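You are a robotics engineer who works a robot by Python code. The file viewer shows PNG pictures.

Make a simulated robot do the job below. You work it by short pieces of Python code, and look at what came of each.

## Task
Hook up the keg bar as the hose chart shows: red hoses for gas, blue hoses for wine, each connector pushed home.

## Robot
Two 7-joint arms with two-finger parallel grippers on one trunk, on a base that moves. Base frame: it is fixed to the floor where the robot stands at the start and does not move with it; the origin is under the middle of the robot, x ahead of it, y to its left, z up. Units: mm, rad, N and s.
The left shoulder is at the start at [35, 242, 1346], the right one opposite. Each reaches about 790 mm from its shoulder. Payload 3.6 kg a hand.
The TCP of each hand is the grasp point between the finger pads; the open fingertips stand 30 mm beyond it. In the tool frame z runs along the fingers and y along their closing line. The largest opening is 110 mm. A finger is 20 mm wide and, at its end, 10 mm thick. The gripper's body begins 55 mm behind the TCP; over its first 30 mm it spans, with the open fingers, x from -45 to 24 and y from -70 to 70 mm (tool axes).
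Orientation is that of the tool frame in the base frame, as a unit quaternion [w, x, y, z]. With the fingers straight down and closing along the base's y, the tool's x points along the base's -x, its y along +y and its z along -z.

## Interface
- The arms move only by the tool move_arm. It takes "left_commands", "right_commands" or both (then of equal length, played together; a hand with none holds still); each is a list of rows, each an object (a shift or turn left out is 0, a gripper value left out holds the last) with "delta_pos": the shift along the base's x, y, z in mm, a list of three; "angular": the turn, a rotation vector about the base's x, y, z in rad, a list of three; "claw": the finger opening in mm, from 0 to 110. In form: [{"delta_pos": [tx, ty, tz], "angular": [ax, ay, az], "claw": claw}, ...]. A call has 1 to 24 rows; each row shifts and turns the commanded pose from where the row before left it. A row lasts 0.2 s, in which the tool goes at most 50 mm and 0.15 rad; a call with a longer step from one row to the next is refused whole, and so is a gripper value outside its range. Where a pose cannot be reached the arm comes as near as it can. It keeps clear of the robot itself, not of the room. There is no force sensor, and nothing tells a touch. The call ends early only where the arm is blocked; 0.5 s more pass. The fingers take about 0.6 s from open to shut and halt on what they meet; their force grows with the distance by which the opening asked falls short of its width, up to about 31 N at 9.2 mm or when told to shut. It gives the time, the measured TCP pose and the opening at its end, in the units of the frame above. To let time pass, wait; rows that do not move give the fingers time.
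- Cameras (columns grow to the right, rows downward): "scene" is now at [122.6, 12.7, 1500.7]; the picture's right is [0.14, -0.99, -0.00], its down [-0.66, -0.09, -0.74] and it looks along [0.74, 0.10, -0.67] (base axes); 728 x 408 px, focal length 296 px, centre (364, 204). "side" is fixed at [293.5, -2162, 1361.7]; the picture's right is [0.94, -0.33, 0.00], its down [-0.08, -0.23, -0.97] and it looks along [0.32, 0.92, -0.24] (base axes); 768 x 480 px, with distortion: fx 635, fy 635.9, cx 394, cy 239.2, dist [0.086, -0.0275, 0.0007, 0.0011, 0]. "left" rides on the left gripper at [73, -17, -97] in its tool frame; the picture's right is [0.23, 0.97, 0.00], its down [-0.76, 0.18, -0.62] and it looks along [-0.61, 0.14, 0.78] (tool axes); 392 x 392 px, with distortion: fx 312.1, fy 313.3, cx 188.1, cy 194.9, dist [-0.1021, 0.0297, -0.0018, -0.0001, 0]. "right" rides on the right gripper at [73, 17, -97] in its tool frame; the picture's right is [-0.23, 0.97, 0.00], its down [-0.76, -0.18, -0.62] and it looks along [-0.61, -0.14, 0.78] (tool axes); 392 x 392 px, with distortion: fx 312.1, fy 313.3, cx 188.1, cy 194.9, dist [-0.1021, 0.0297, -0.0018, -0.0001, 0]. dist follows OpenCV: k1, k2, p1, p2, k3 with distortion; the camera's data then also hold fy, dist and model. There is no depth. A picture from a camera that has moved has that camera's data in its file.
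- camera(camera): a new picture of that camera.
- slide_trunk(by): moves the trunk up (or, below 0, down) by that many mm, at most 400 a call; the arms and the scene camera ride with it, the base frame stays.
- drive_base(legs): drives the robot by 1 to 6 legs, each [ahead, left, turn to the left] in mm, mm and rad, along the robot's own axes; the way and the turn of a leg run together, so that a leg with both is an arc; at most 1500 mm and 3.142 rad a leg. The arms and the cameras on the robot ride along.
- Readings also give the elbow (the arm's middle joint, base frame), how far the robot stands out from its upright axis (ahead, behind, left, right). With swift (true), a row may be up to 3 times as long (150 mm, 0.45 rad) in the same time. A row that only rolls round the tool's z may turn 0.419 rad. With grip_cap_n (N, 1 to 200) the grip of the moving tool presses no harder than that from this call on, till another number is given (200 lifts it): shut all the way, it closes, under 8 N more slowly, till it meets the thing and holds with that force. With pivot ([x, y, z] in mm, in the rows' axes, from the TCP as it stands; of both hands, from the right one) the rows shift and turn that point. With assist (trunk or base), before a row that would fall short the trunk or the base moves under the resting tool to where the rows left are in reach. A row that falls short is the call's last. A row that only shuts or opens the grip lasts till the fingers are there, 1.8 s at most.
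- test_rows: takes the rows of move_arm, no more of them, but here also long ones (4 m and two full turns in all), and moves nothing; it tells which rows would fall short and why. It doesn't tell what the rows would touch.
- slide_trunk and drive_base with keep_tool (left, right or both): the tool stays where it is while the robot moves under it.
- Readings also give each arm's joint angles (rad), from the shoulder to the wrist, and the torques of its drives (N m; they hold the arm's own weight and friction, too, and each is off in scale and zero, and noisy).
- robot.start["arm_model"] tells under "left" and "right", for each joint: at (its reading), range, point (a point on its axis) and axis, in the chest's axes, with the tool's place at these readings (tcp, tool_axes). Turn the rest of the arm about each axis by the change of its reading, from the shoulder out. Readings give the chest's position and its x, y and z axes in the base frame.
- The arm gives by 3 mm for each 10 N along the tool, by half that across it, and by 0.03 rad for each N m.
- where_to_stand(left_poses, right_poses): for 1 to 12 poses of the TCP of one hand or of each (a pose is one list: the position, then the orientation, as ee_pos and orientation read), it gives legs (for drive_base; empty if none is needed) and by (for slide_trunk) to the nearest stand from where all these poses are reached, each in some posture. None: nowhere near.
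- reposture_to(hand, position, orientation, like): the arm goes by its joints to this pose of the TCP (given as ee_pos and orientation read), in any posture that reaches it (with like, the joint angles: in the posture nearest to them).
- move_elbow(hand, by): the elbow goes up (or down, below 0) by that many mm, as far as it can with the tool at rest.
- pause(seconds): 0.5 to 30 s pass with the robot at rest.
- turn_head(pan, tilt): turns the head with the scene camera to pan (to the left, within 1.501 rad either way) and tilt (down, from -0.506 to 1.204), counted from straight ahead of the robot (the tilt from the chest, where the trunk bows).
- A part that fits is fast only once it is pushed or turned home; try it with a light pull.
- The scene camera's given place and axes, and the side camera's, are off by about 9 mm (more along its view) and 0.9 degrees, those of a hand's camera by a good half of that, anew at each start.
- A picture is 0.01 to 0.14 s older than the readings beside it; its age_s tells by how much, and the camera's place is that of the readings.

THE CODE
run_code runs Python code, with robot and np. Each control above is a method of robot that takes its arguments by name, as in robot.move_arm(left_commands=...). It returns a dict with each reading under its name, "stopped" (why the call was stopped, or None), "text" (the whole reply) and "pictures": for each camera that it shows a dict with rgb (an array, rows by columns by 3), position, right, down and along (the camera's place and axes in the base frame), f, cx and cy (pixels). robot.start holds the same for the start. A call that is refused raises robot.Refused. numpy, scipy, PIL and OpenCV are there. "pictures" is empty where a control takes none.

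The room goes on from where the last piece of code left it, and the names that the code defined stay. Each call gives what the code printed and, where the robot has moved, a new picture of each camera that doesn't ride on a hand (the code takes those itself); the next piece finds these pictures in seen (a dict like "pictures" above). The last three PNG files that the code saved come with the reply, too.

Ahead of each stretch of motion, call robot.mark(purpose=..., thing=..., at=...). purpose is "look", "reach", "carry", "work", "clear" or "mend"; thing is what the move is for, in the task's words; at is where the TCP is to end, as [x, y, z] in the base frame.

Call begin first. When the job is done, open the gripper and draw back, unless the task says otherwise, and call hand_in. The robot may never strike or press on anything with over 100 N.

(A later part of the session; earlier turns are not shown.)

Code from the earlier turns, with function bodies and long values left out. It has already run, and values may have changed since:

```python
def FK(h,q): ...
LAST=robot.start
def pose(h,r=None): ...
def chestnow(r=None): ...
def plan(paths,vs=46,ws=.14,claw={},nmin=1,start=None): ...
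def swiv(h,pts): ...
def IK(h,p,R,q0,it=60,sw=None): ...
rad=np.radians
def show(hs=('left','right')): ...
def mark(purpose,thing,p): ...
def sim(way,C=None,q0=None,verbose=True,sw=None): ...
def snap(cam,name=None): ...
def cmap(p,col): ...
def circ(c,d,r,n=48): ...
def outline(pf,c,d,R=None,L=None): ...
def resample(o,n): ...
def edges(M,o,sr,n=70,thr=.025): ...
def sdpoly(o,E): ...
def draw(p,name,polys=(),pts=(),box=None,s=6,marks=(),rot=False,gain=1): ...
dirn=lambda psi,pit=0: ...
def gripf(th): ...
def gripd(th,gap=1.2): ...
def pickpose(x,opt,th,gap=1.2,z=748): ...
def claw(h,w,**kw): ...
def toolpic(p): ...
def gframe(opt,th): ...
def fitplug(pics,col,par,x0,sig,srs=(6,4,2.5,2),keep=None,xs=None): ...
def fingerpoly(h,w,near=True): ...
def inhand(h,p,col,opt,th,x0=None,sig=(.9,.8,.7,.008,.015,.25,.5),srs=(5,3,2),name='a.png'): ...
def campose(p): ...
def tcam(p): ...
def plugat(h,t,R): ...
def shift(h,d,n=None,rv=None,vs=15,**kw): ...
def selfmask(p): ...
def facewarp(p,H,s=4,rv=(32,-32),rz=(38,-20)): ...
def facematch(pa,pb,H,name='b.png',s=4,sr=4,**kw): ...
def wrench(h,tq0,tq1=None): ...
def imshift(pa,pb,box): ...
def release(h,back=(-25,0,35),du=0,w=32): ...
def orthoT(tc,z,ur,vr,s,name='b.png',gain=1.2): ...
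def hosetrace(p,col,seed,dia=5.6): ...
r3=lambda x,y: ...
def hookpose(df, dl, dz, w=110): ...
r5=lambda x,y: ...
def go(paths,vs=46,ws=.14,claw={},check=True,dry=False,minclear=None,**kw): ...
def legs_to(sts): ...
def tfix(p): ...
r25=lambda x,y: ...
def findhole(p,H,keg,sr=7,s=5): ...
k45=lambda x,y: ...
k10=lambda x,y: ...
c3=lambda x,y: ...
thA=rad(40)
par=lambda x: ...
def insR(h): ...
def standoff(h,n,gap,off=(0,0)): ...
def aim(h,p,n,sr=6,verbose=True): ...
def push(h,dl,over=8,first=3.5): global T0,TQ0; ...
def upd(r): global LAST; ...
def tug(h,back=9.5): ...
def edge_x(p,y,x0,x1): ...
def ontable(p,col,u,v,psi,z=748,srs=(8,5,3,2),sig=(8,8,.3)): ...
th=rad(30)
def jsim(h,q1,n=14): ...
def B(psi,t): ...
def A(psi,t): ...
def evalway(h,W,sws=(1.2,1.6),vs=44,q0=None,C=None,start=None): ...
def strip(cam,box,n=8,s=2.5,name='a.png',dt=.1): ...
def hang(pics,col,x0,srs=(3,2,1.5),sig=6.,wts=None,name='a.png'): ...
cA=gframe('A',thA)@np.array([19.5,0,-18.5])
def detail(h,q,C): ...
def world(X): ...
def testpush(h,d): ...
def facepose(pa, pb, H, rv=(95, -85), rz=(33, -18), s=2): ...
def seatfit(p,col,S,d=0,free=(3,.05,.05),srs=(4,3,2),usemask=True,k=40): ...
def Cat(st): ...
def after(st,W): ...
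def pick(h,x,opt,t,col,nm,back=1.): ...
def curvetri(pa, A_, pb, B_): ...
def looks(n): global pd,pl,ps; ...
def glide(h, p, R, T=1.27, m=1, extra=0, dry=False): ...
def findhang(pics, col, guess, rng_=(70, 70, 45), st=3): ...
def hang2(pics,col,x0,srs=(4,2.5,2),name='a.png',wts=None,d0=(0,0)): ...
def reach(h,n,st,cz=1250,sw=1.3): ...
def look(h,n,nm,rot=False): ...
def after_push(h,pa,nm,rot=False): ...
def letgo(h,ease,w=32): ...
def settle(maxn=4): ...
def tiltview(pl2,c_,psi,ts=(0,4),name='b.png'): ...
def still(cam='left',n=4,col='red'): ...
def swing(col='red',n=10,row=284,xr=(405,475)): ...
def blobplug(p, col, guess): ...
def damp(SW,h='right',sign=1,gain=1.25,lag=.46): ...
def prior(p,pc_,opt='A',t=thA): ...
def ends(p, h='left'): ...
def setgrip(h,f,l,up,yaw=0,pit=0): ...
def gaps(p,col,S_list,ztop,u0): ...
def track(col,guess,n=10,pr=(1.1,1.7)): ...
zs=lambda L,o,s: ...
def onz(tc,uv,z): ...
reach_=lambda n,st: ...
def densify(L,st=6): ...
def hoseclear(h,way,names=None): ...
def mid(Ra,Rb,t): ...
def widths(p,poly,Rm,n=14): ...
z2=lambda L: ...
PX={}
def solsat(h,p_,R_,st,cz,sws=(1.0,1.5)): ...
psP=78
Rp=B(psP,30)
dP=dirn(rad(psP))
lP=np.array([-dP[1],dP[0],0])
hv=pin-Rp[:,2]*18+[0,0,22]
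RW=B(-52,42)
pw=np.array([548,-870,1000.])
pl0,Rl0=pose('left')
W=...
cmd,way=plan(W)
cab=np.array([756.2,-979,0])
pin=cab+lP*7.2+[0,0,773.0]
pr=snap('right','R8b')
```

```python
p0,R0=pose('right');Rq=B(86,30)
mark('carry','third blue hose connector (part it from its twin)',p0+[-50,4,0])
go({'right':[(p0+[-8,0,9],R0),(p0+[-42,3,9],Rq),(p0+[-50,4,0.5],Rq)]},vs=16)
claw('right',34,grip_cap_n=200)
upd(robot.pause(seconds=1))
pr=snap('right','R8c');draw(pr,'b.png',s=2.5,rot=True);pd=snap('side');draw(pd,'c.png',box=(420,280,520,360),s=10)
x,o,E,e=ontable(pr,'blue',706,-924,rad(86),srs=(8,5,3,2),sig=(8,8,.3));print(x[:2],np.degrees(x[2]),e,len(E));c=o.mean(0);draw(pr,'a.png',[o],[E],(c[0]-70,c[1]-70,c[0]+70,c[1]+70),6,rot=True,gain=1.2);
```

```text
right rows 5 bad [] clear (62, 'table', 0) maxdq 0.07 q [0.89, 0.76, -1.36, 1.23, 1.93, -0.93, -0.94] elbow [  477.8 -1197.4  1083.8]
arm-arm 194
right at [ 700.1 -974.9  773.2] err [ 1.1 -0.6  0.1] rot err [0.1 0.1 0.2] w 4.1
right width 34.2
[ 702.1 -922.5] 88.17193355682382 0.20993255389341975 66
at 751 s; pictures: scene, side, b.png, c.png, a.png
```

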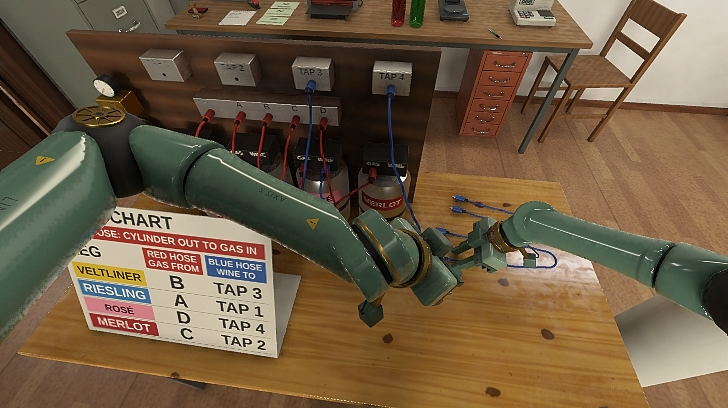

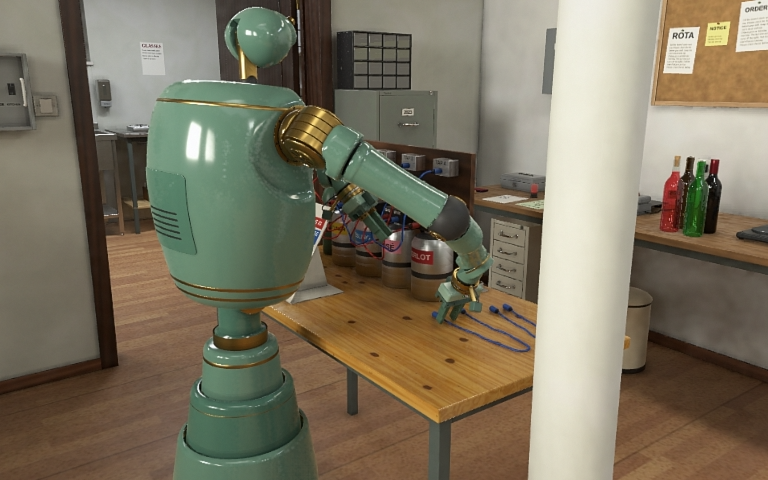

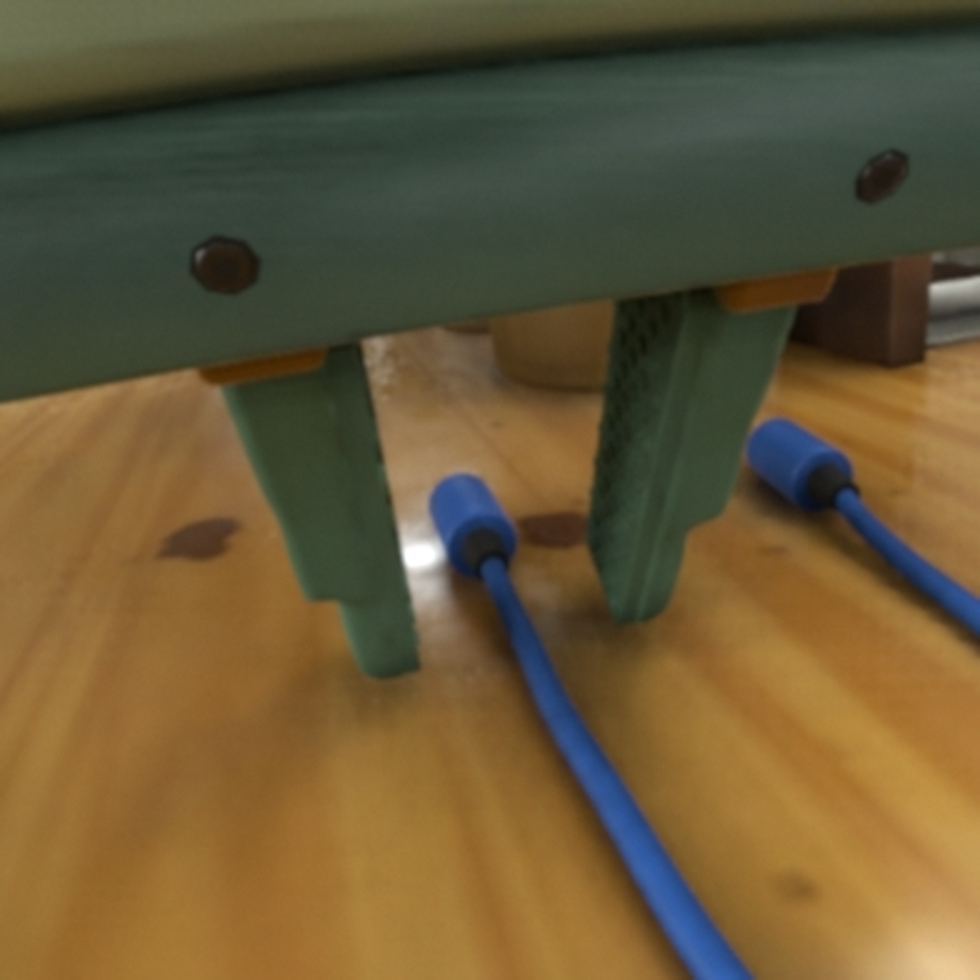

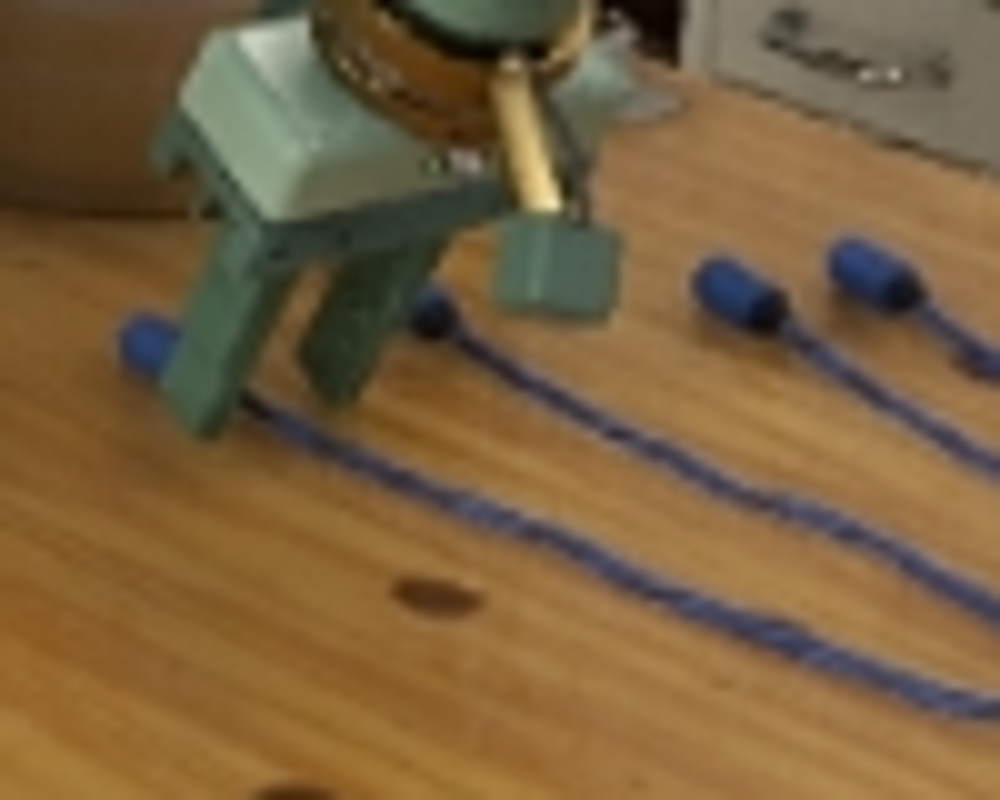

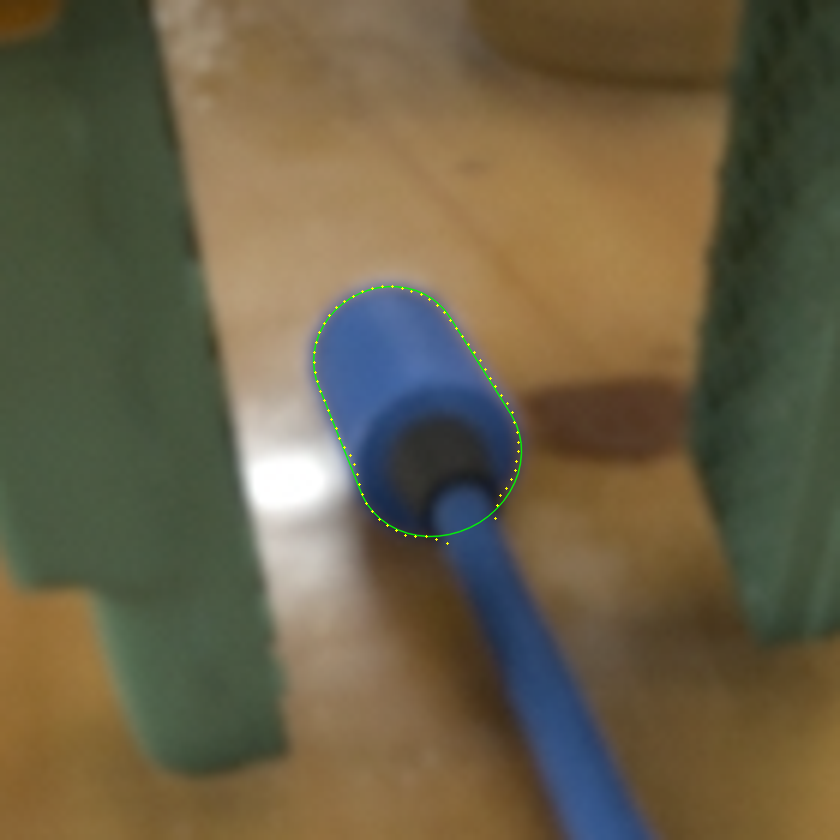

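```python
xa=x;pg,Rg=pickpose(xa,'B',th,gap=1.5);pg=pg-dirn(xa[2])*2.5
mark('reach','third blue hose connector',pg)
p0=pose('right')[0]
go({'right':[((p0+pg)/2+[0,0,3],Rg),(pg,Rg)]},vs=15);claw('right',0)
p=snap('right','R8d');tt,RR_=campose(p);pr_=gframe('B',th).T@(RR_.T@(np.array([xa[0],xa[1],748])-tt));pr_[1]=0
inhand('right',p,'blue','B',th,x0=pr_,sig=(1.5,.8,.7,.008,.015,.25,.5))
pl=snap('left','L8a');draw(pl,'b.png',s=2.5);show()
```

```text
right rows 3 bad [] clear (63, 'table', 0) maxdq 0.03 q [0.98, 0.68, -1.51, 1.19, 1.97, -0.87, -0.95] elbow [  498.1 -1175.   1091.3]
arm-arm 195
right at [ 701.  -939.5  773. ] err [-0.6 -0.4  0.5] rot err [-0.2  0.  -0. ] w 34.2
right width 14.5
right in hand f,l,up [ 17.3  -0.1 -24.5] prior [ 16.6   0.  -24.6] yaw,pitch [ 0.2 -0.4] R,L [ 7.7 25.4] res 0.21 34
t 752.3 stand [190.656, -790.625, 0.118] chest [ 225.9 -790.2 1255.6]
left [ 546.8 -870.5 1000.2] yaw of y 127.9 tilt -42.1 w 37.9 q [1.52, 0.15, -1.84, 2.08, 0.95, -1.2, 1.53] sw 1.69 elbow [ 520.1 -491.5 1202.1] (121, 'gusset')
right [ 701.2 -939.4  773.4] yaw of y -91.8 tilt -29.8 w 14.5 q [0.96, 0.68, -1.46, 1.2, 1.94, -0.9, -0.92] sw 1.55 elbow [  494.  -1177.5  1086.7] (64, 'table')
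at 752 s; pictures: scene, side, a.png, b.png
```

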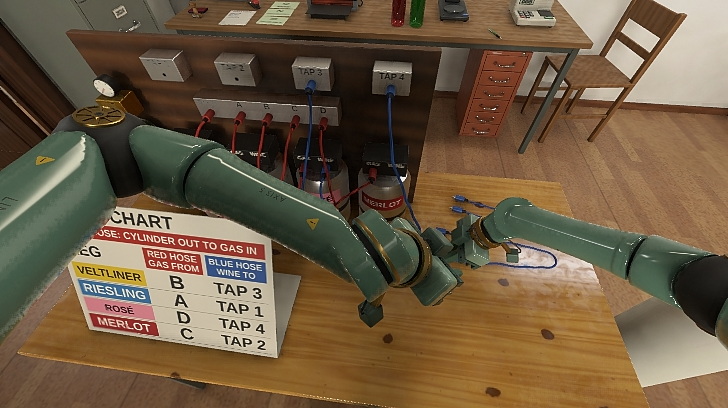

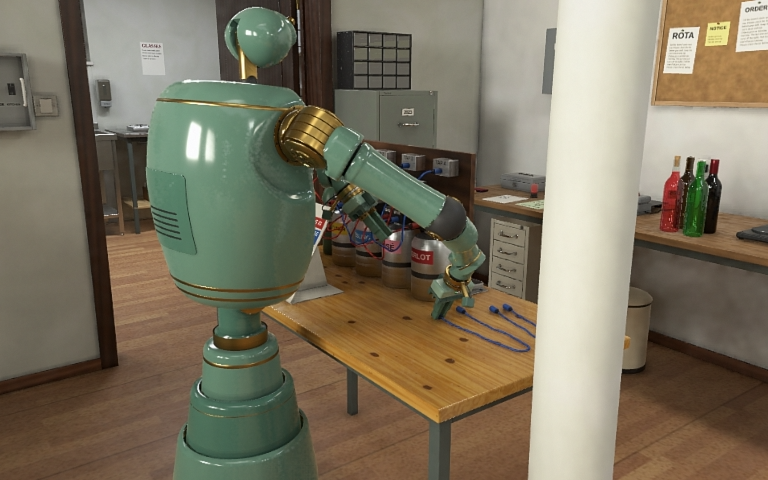

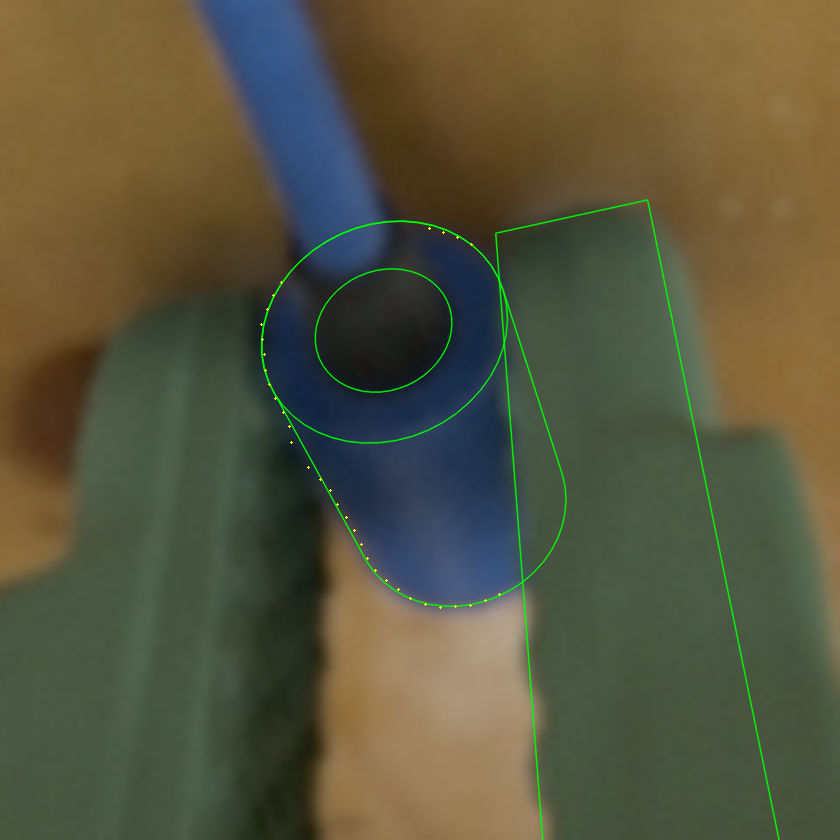

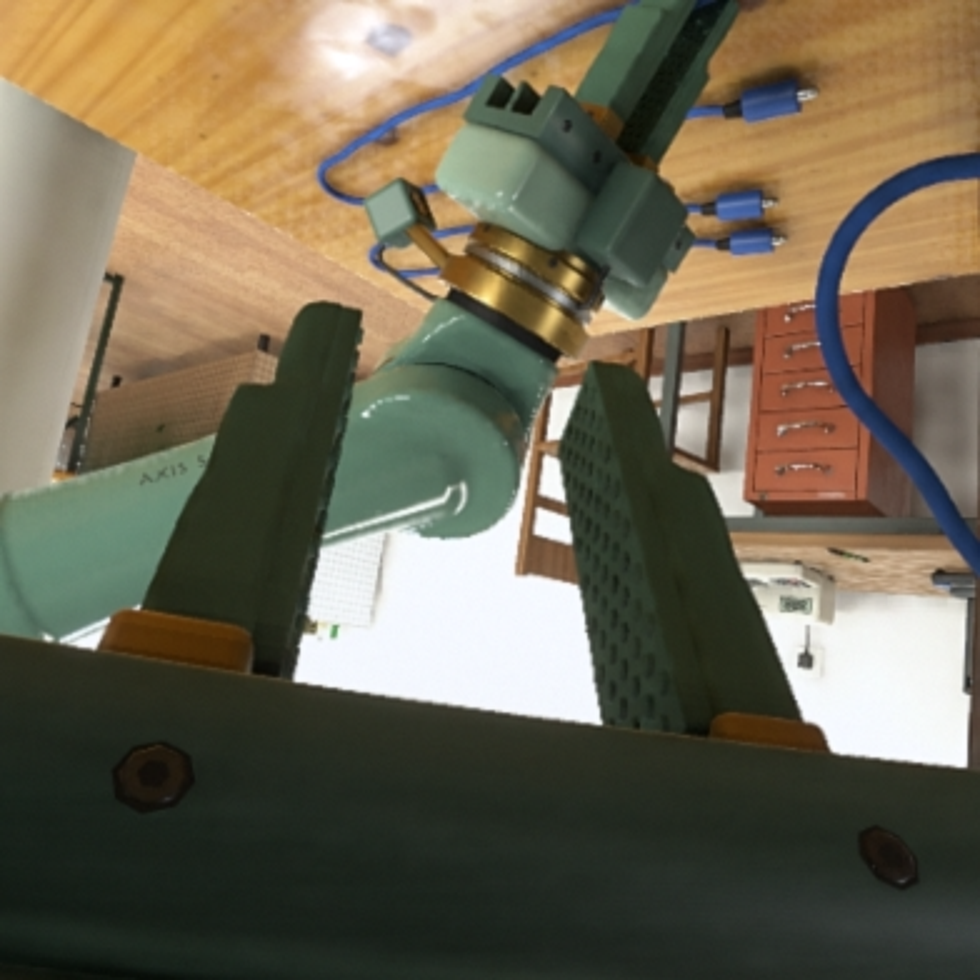

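```python
setgrip('right',17.1,-.1,-24.6,0,0)
p0,R0=pose('right')
W1_=[(p0+[2,-8,45],R0),((705,-1030,960),B(62,35)),((690,-1060,1130),B(30,47))]
W2_=[((670,-1030,1300),B(8,56)),((645,-995,1455),B(0,60))]
mark('carry','third blue hose (lift it off the table)',(645,-995,1455))
go({'right':W1_+W2_},vs=26,dry=True)
cmd,way=plan({'right':W1_+W2_},vs=26);print(len(cmd['right_commands']))
```

```text
right rows 29 bad [] clear (64, 'table', 0) maxdq 0.47 q [2.54, 0.95, -1.48, 2.05, 2.11, -2.06, 1.85] elbow [  431.5 -1246.2  1414.7]
arm-arm 173
29
at 752 s; pictures: scene, side
```

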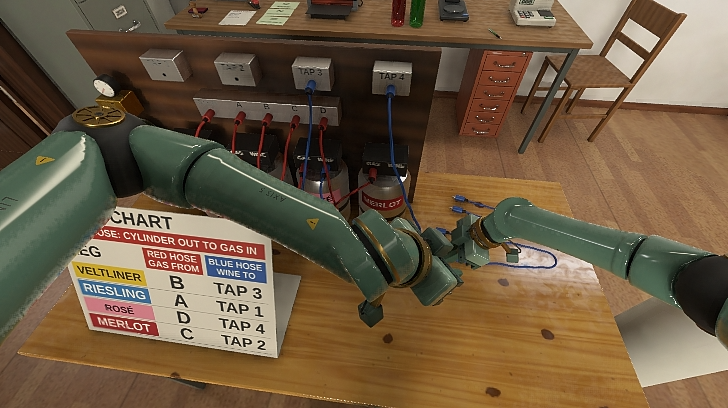

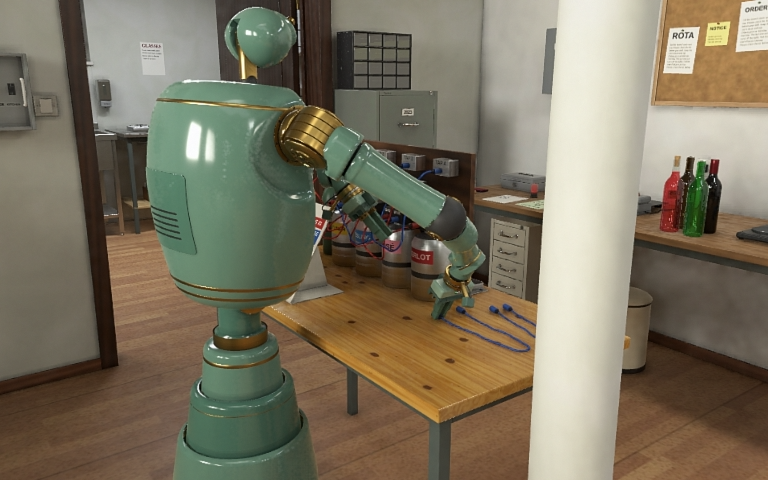

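```python
def trace(h,W,vs=26,sw=None):
    cmd,way=plan({h:W},vs=vs);c,Rc=chestnow();q=np.array(LAST[h+'_joint angles']);s0=sw or swiv(h,FK(h,q)[2]);T=[]
    for p_,R_ in way[h]:
        qn,ok=IK(h,Rc.T@(p_-c),Rc.T@R_,q,25,s0);q=qn;T.append(q)
    T=np.array(T);print('n',len(T)-1,'q6',T[::2,5].round(1).tolist(),'max step',np.abs(np.diff(T,axis=0)).max(0).round(2).tolist())
trace('right',W1_+W2_)
W1b=[(p0+[2,-8,45],R0),((705,-1020,960),B(60,24)),((690,-1050,1130),B(28,30)),((670,-1030,1300),B(8,46)),((645,-995,1455),B(0,60))]
trace('right',W1b)
```

```text
n 29 q6 [-0.9, -1.0, -0.9, -0.9, -0.9, -0.9, -0.9, -0.9, -1.0, -1.1, -1.3, -1.5, -1.6, -1.8, -2.0] max step [0.47, 0.07, 0.41, 0.09, 0.08, 0.11, 0.15]
n 29 q6 [-0.9, -1.0, -1.0, -1.1, -1.1, -1.2, -1.2, -1.3, -1.4, -1.4, -1.5, -1.6, -1.7, -1.8, -2.0] max step [0.16, 0.06, 0.09, 0.1, 0.05, 0.09, 0.15]
at 752 s; pictures: none, as the robot has not moved
```

```python
cmd,way=plan({'right':W1b},vs=32);print(len(cmd['right_commands']))
go({'right':W1b},vs=32)
upd(robot.pause(seconds=25))
ps=snap('scene');pd=snap('side');pl=snap('left');draw(pl,'b.png',s=2.5)
SW=track('blue',(615,-995,875),8);show()
```

```text
24
right rows 24 bad [] clear (64, 'table', 0) maxdq 0.19 q [2.54, 0.95, -1.48, 2.05, 2.11, -2.06, 1.85] elbow [  431.5 -1246.2  1414.7]
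arm-arm 163
right at [ 644.4 -994.4 1455.4] err [-0.6  0.6  0.4] rot err [0.2 0.2 0.2] w 14.5
rms 4.7 period 1.394 centre [  619.1 -1016.5   867.4] cos [-28.9  -0.5   0.9] sin [ 2.3  6.8 -0.8] range [63.2 14.3  6.1]
t 789.9 stand [190.656, -790.625, 0.118] chest [ 225.9 -790.2 1255.2]
left [ 547.1 -870.5 1000.2] yaw of y 127.9 tilt -42.1 w 37.9 q [1.53, 0.15, -1.84, 2.08, 0.95, -1.21, 1.53] sw 1.69 elbow [ 517.2 -492.4 1202.1] (121, 'gusset')
right [ 644.6 -994.6 1454.9] yaw of y -179.8 tilt -59.7 w 14.5 q [2.44, 0.94, -1.34, 2.04, 2.15, -2.17, 1.9] sw 1.47 elbow [  447.1 -1241.1  1401.2] (119, 'pillar')
at 790 s; pictures: scene, side, b.png, a.png
```

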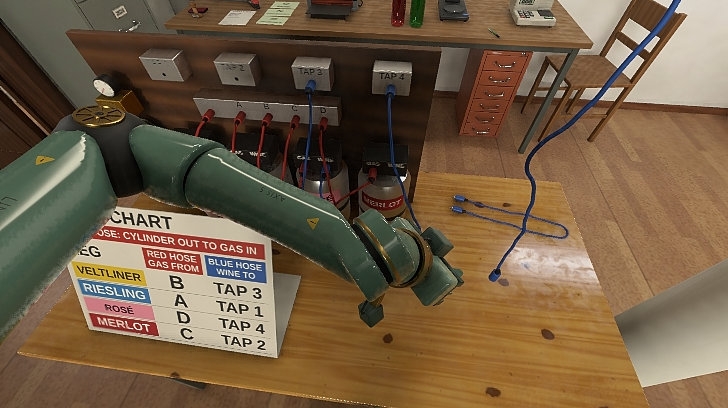

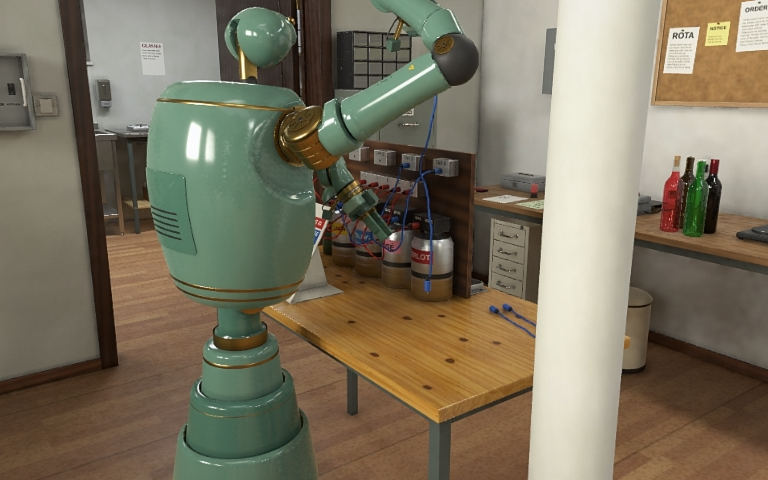

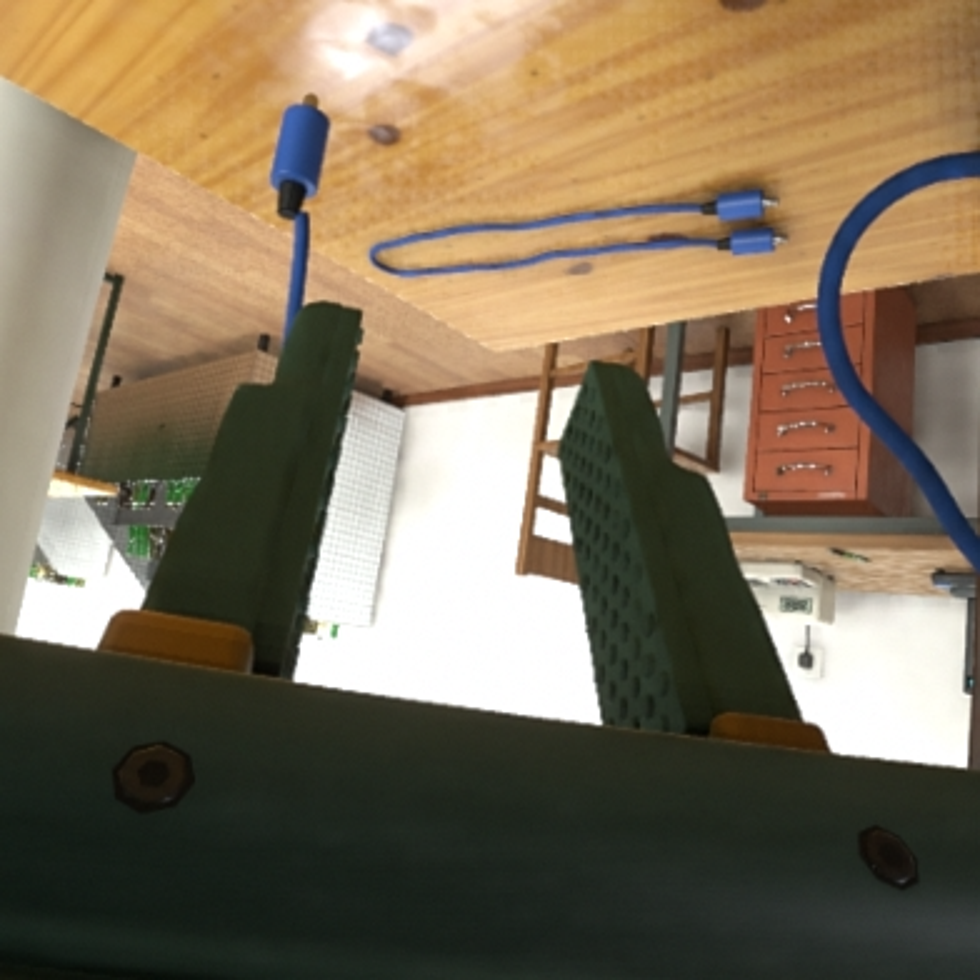

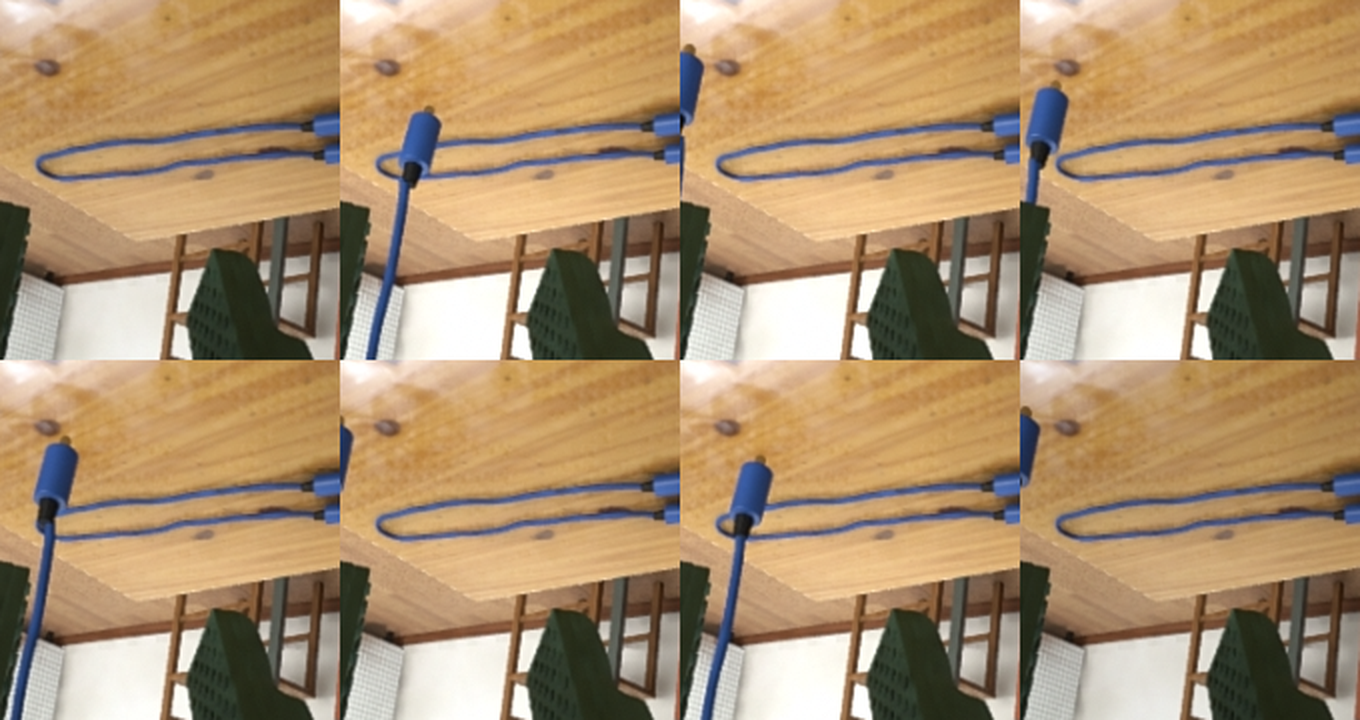

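```python
upd(robot.pause(seconds=30))
SW=track('blue',(615,-1005,872),10);print(SW['X'].round(0))
```

```text
rms 0.2 period 1.548 centre [  619.2 -1017.1   866.5] cos [ 0.1 -0.2 -0.2] sin [-0.1  0.2  0.1] range [0.6 0.9 0.7]
[[  619. -1017.   866.]
 [  619. -1017.   867.]
 [  619. -1017.   866.]
 [  619. -1017.   866.]
 [  619. -1017.   867.]
 [  619. -1017.   867.]
 [  620. -1018.   866.]
 [  619. -1017.   867.]
 [  619. -1017.   867.]
 [  619. -1017.   867.]]
at 826 s; pictures: scene, side, a.png
```

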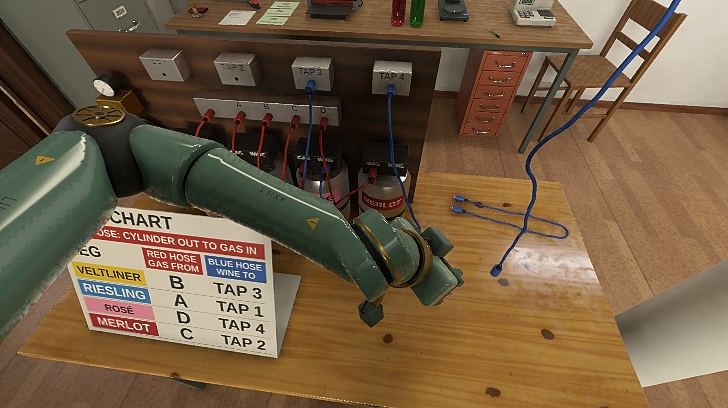

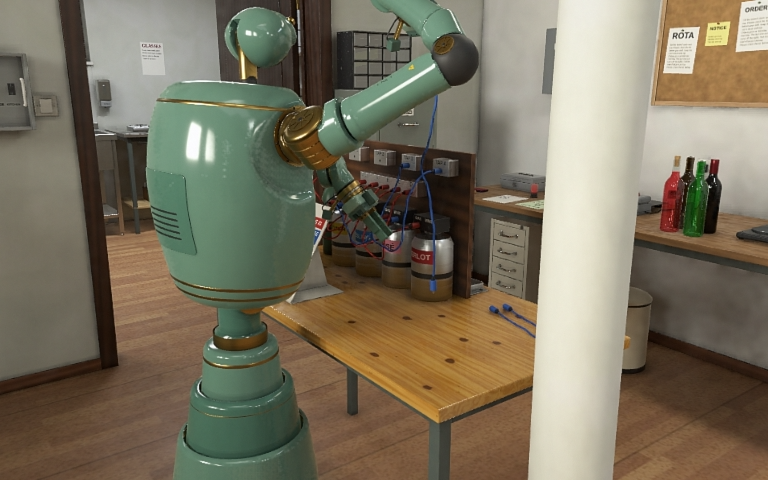

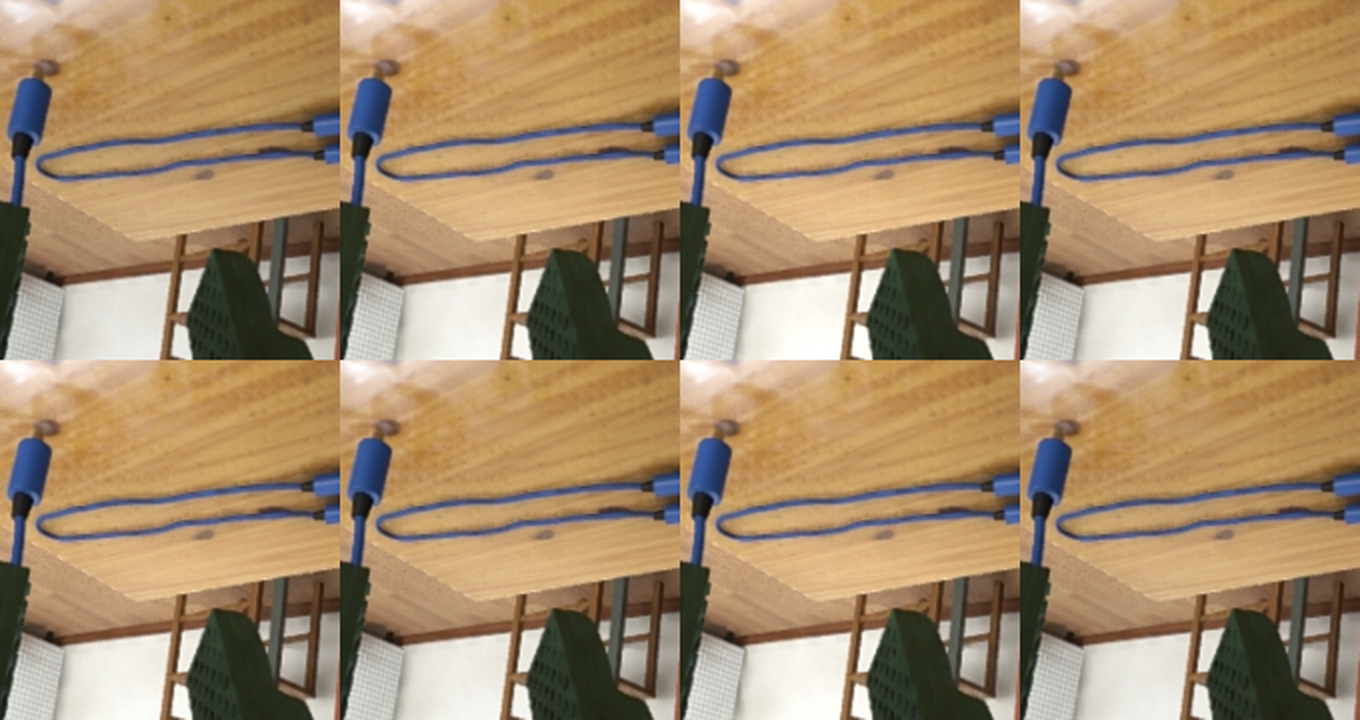

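```python
pl=snap('left');pd=snap('side');ps=snap('scene')
X=findhang([pl,pd,ps],'blue',(619,-1015,868),rng_=(24,24,20),st=2);pc=hang([pl,pd,ps],'blue',X)
for psiH in(-60,-52):
    Rh=B(psiH,50);tg=pc-Rh@cA;hv=tg-Rh[:,2]*45
    cmd,way=plan({'left':[(hv,Rh),(tg,Rh)]},vs=35);print(psiH,hoseclear('left',way['left'])['W3T4']);sim(way,sw={'left':1.6});go({'left':[(hv,Rh),(tg,Rh)]},vs=35,dry=True)
```

```text
voxel [  611. -1005.   874.] 0.9640701493204665
hanging plug [  611.4 -1006.1   874.1] res 0.58 [57, 70, 62]
-60 (27, 4, [606.0, -876.0, 957.0], np.float64(10.0))
left rows 6 bad [] clear (68, 'gusset', 5) maxdq 0.17 q [1.24, -0.18, -1.92, 1.35, 0.61, -0.65, 1.18] elbow [ 495.3 -596.4 1120.3]
arm-arm 238
left rows 6 bad [] clear (70, 'gusset', 5) maxdq 0.17 q [1.29, -0.2, -1.99, 1.35, 0.58, -0.62, 1.28] elbow [ 500.4 -601.3 1133.4]
arm-arm 238
-52 (40, 4, [589.0, -877.0, 957.0], np.float64(10.0))
left rows 6 bad [] clear (75, 'gusset', 4) maxdq 0.17 q [1.24, -0.21, -1.94, 1.37, 0.54, -0.82, 1.44] elbow [ 492.9 -607.3 1119.6]
arm-arm 234
left rows 6 bad [] clear (78, 'gusset', 4) maxdq 0.17 q [1.29, -0.23, -2.0, 1.37, 0.53, -0.79, 1.53] elbow [ 497.8 -612.6 1132.9]
arm-arm 234
at 826 s; pictures: scene, side, a.png
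```

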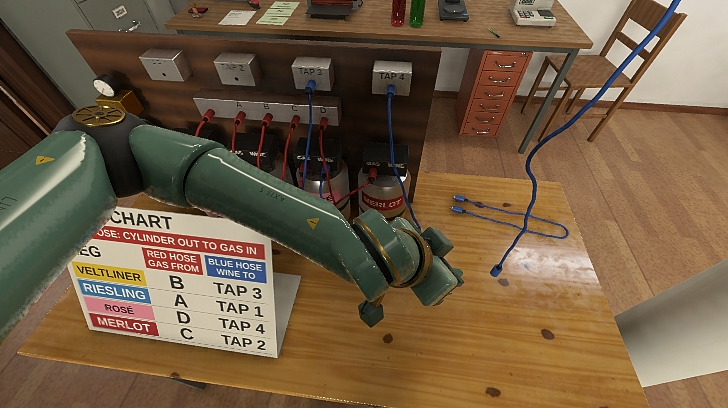

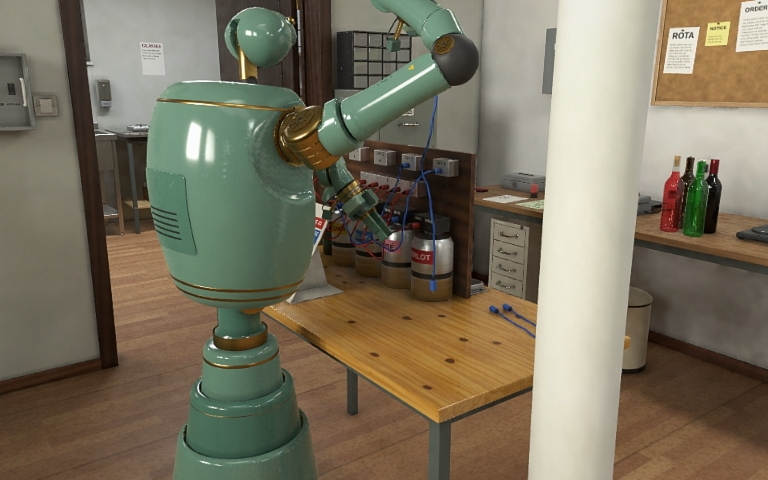

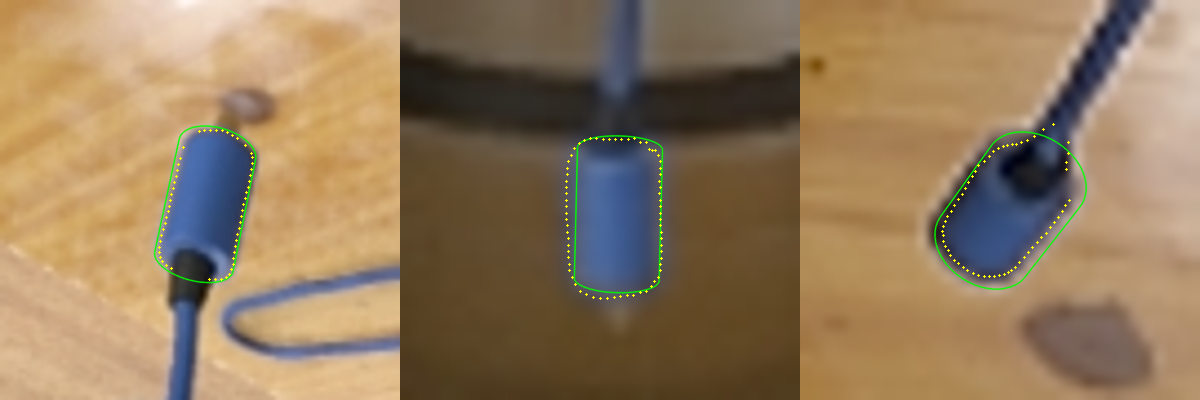

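```python
psiH=-52;Rh=B(psiH,50);tg=pc-Rh@cA;hv=tg-Rh[:,2]*45
mark('reach','third blue hose connector (free end)',tg)
go({'left':[(hv,Rh)]},vs=35,check=False)
pl2=snap('left');pd=snap('side');ps=snap('scene')
pc2=hang([pl2,pl,pd,ps],'blue',pc,wts=[1,.6,.6,.6]);tiltview(pl2,pc2,psiH);show()
```

```text
left at [ 579.3 -962.6  921.8] err [ 0.5  1.8 -0.7] rot err [0.3 0.2 0.1] w 37.9
hanging plug [  612.  -1005.4   873.5] res 0.25 [41, 34, 70, 55]
t 827.9 stand [190.656, -790.625, 0.118] chest [ 226.8 -790.2 1254. ]
left [ 579.3 -962.6  921.8] yaw of y 128.1 tilt -49.6 w 37.9 q [1.26, -0.1, -1.88, 1.62, 0.58, -0.98, 1.47] sw 1.55 elbow [ 501.2 -568.9 1122.8] (72, 'gusset')
right [ 644.5 -994.4 1455.1] yaw of y -179.8 tilt -59.7 w 14.5 q [2.44, 0.93, -1.34, 2.04, 2.15, -2.17, 1.9] sw 1.47 elbow [  447.1 -1241.1  1401.2] (118, 'pillar')
at 828 s; pictures: scene, side, a.png, b.png
```

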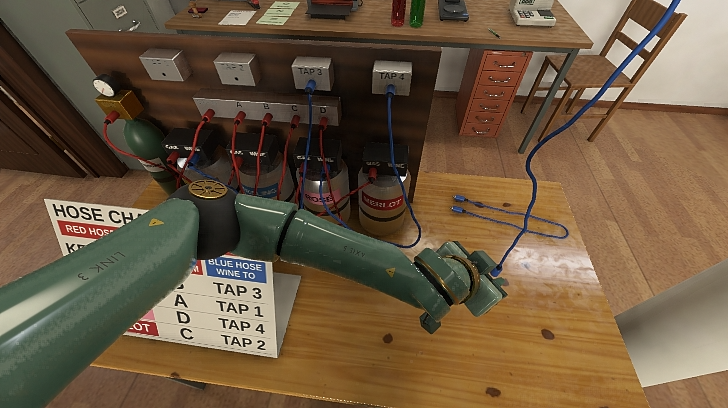

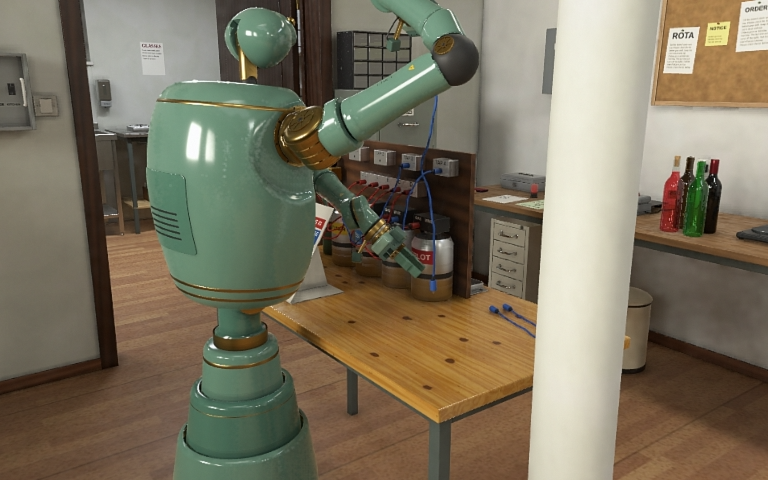

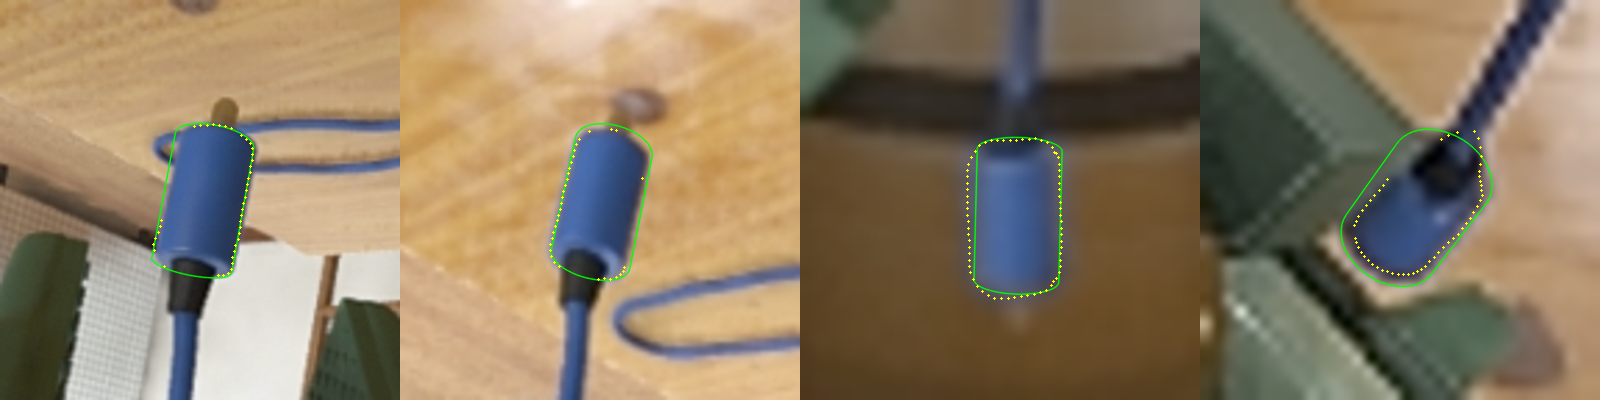

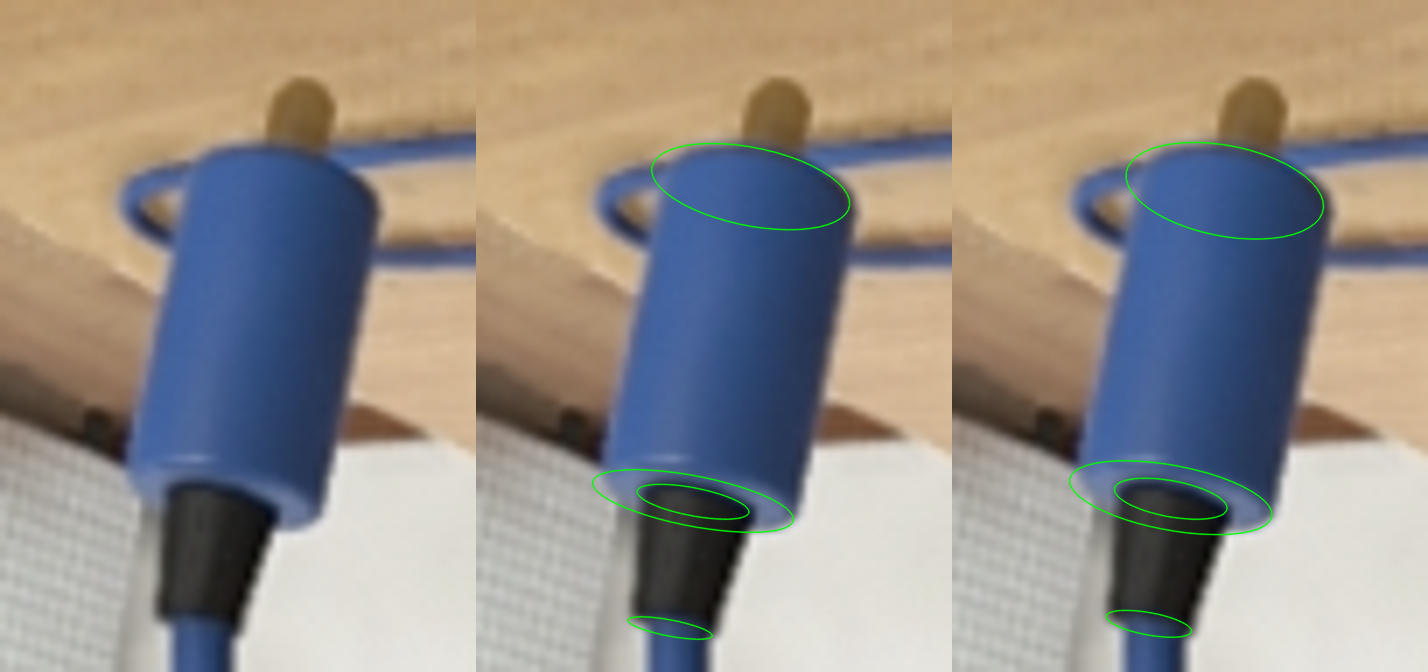

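```python
Rh=B(psiH,54.5);tg=pc2-Rh@cA+[0,0,.8]
go({'left':[(tg,Rh)]},vs=20)
claw('left',0)
p=snap('left','L8g');inhand('left',p,'blue','A',thA,x0=[20,0,-18.6],sig=(1.5,.8,.7,.008,.01,.25,.3));show()
```

```text
left rows 3 bad [] clear (69, 'gusset', 2) maxdq 0.08 q [1.19, -0.18, -1.93, 1.4, 0.37, -0.8, 1.51] elbow [ 488.5 -597.3 1104.4]
arm-arm 241
left at [ 600.8 -991.6  894.9] err [ 1.1 -2.   2.6] rot err [0.  0.1 0.1] w 37.9
left width 14.2
left in hand f,l,up [ 21.6   0.3 -18.6] prior [ 20.    0.  -18.6] yaw,pitch [ 0.2 -0.1] R,L [ 7.7 25.6] res 0.33 46
t 829.5 stand [190.656, -790.625, 0.118] chest [ 227.  -790.2 1253.8]
left [ 600.7 -991.8  894.5] yaw of y 128.1 tilt -54.9 w 14.2 q [1.16, -0.17, -1.9, 1.39, 0.36, -0.8, 1.48] sw 1.51 elbow [ 482.8 -596.9 1100.6] (77, 'gusset')
right [ 644.6 -994.7 1454.9] yaw of y -179.8 tilt -59.7 w 14.5 q [2.44, 0.93, -1.34, 2.04, 2.15, -2.17, 1.9] sw 1.47 elbow [  447.1 -1241.1  1401.2] (118, 'pillar')
at 830 s; pictures: scene, side, a.png
```

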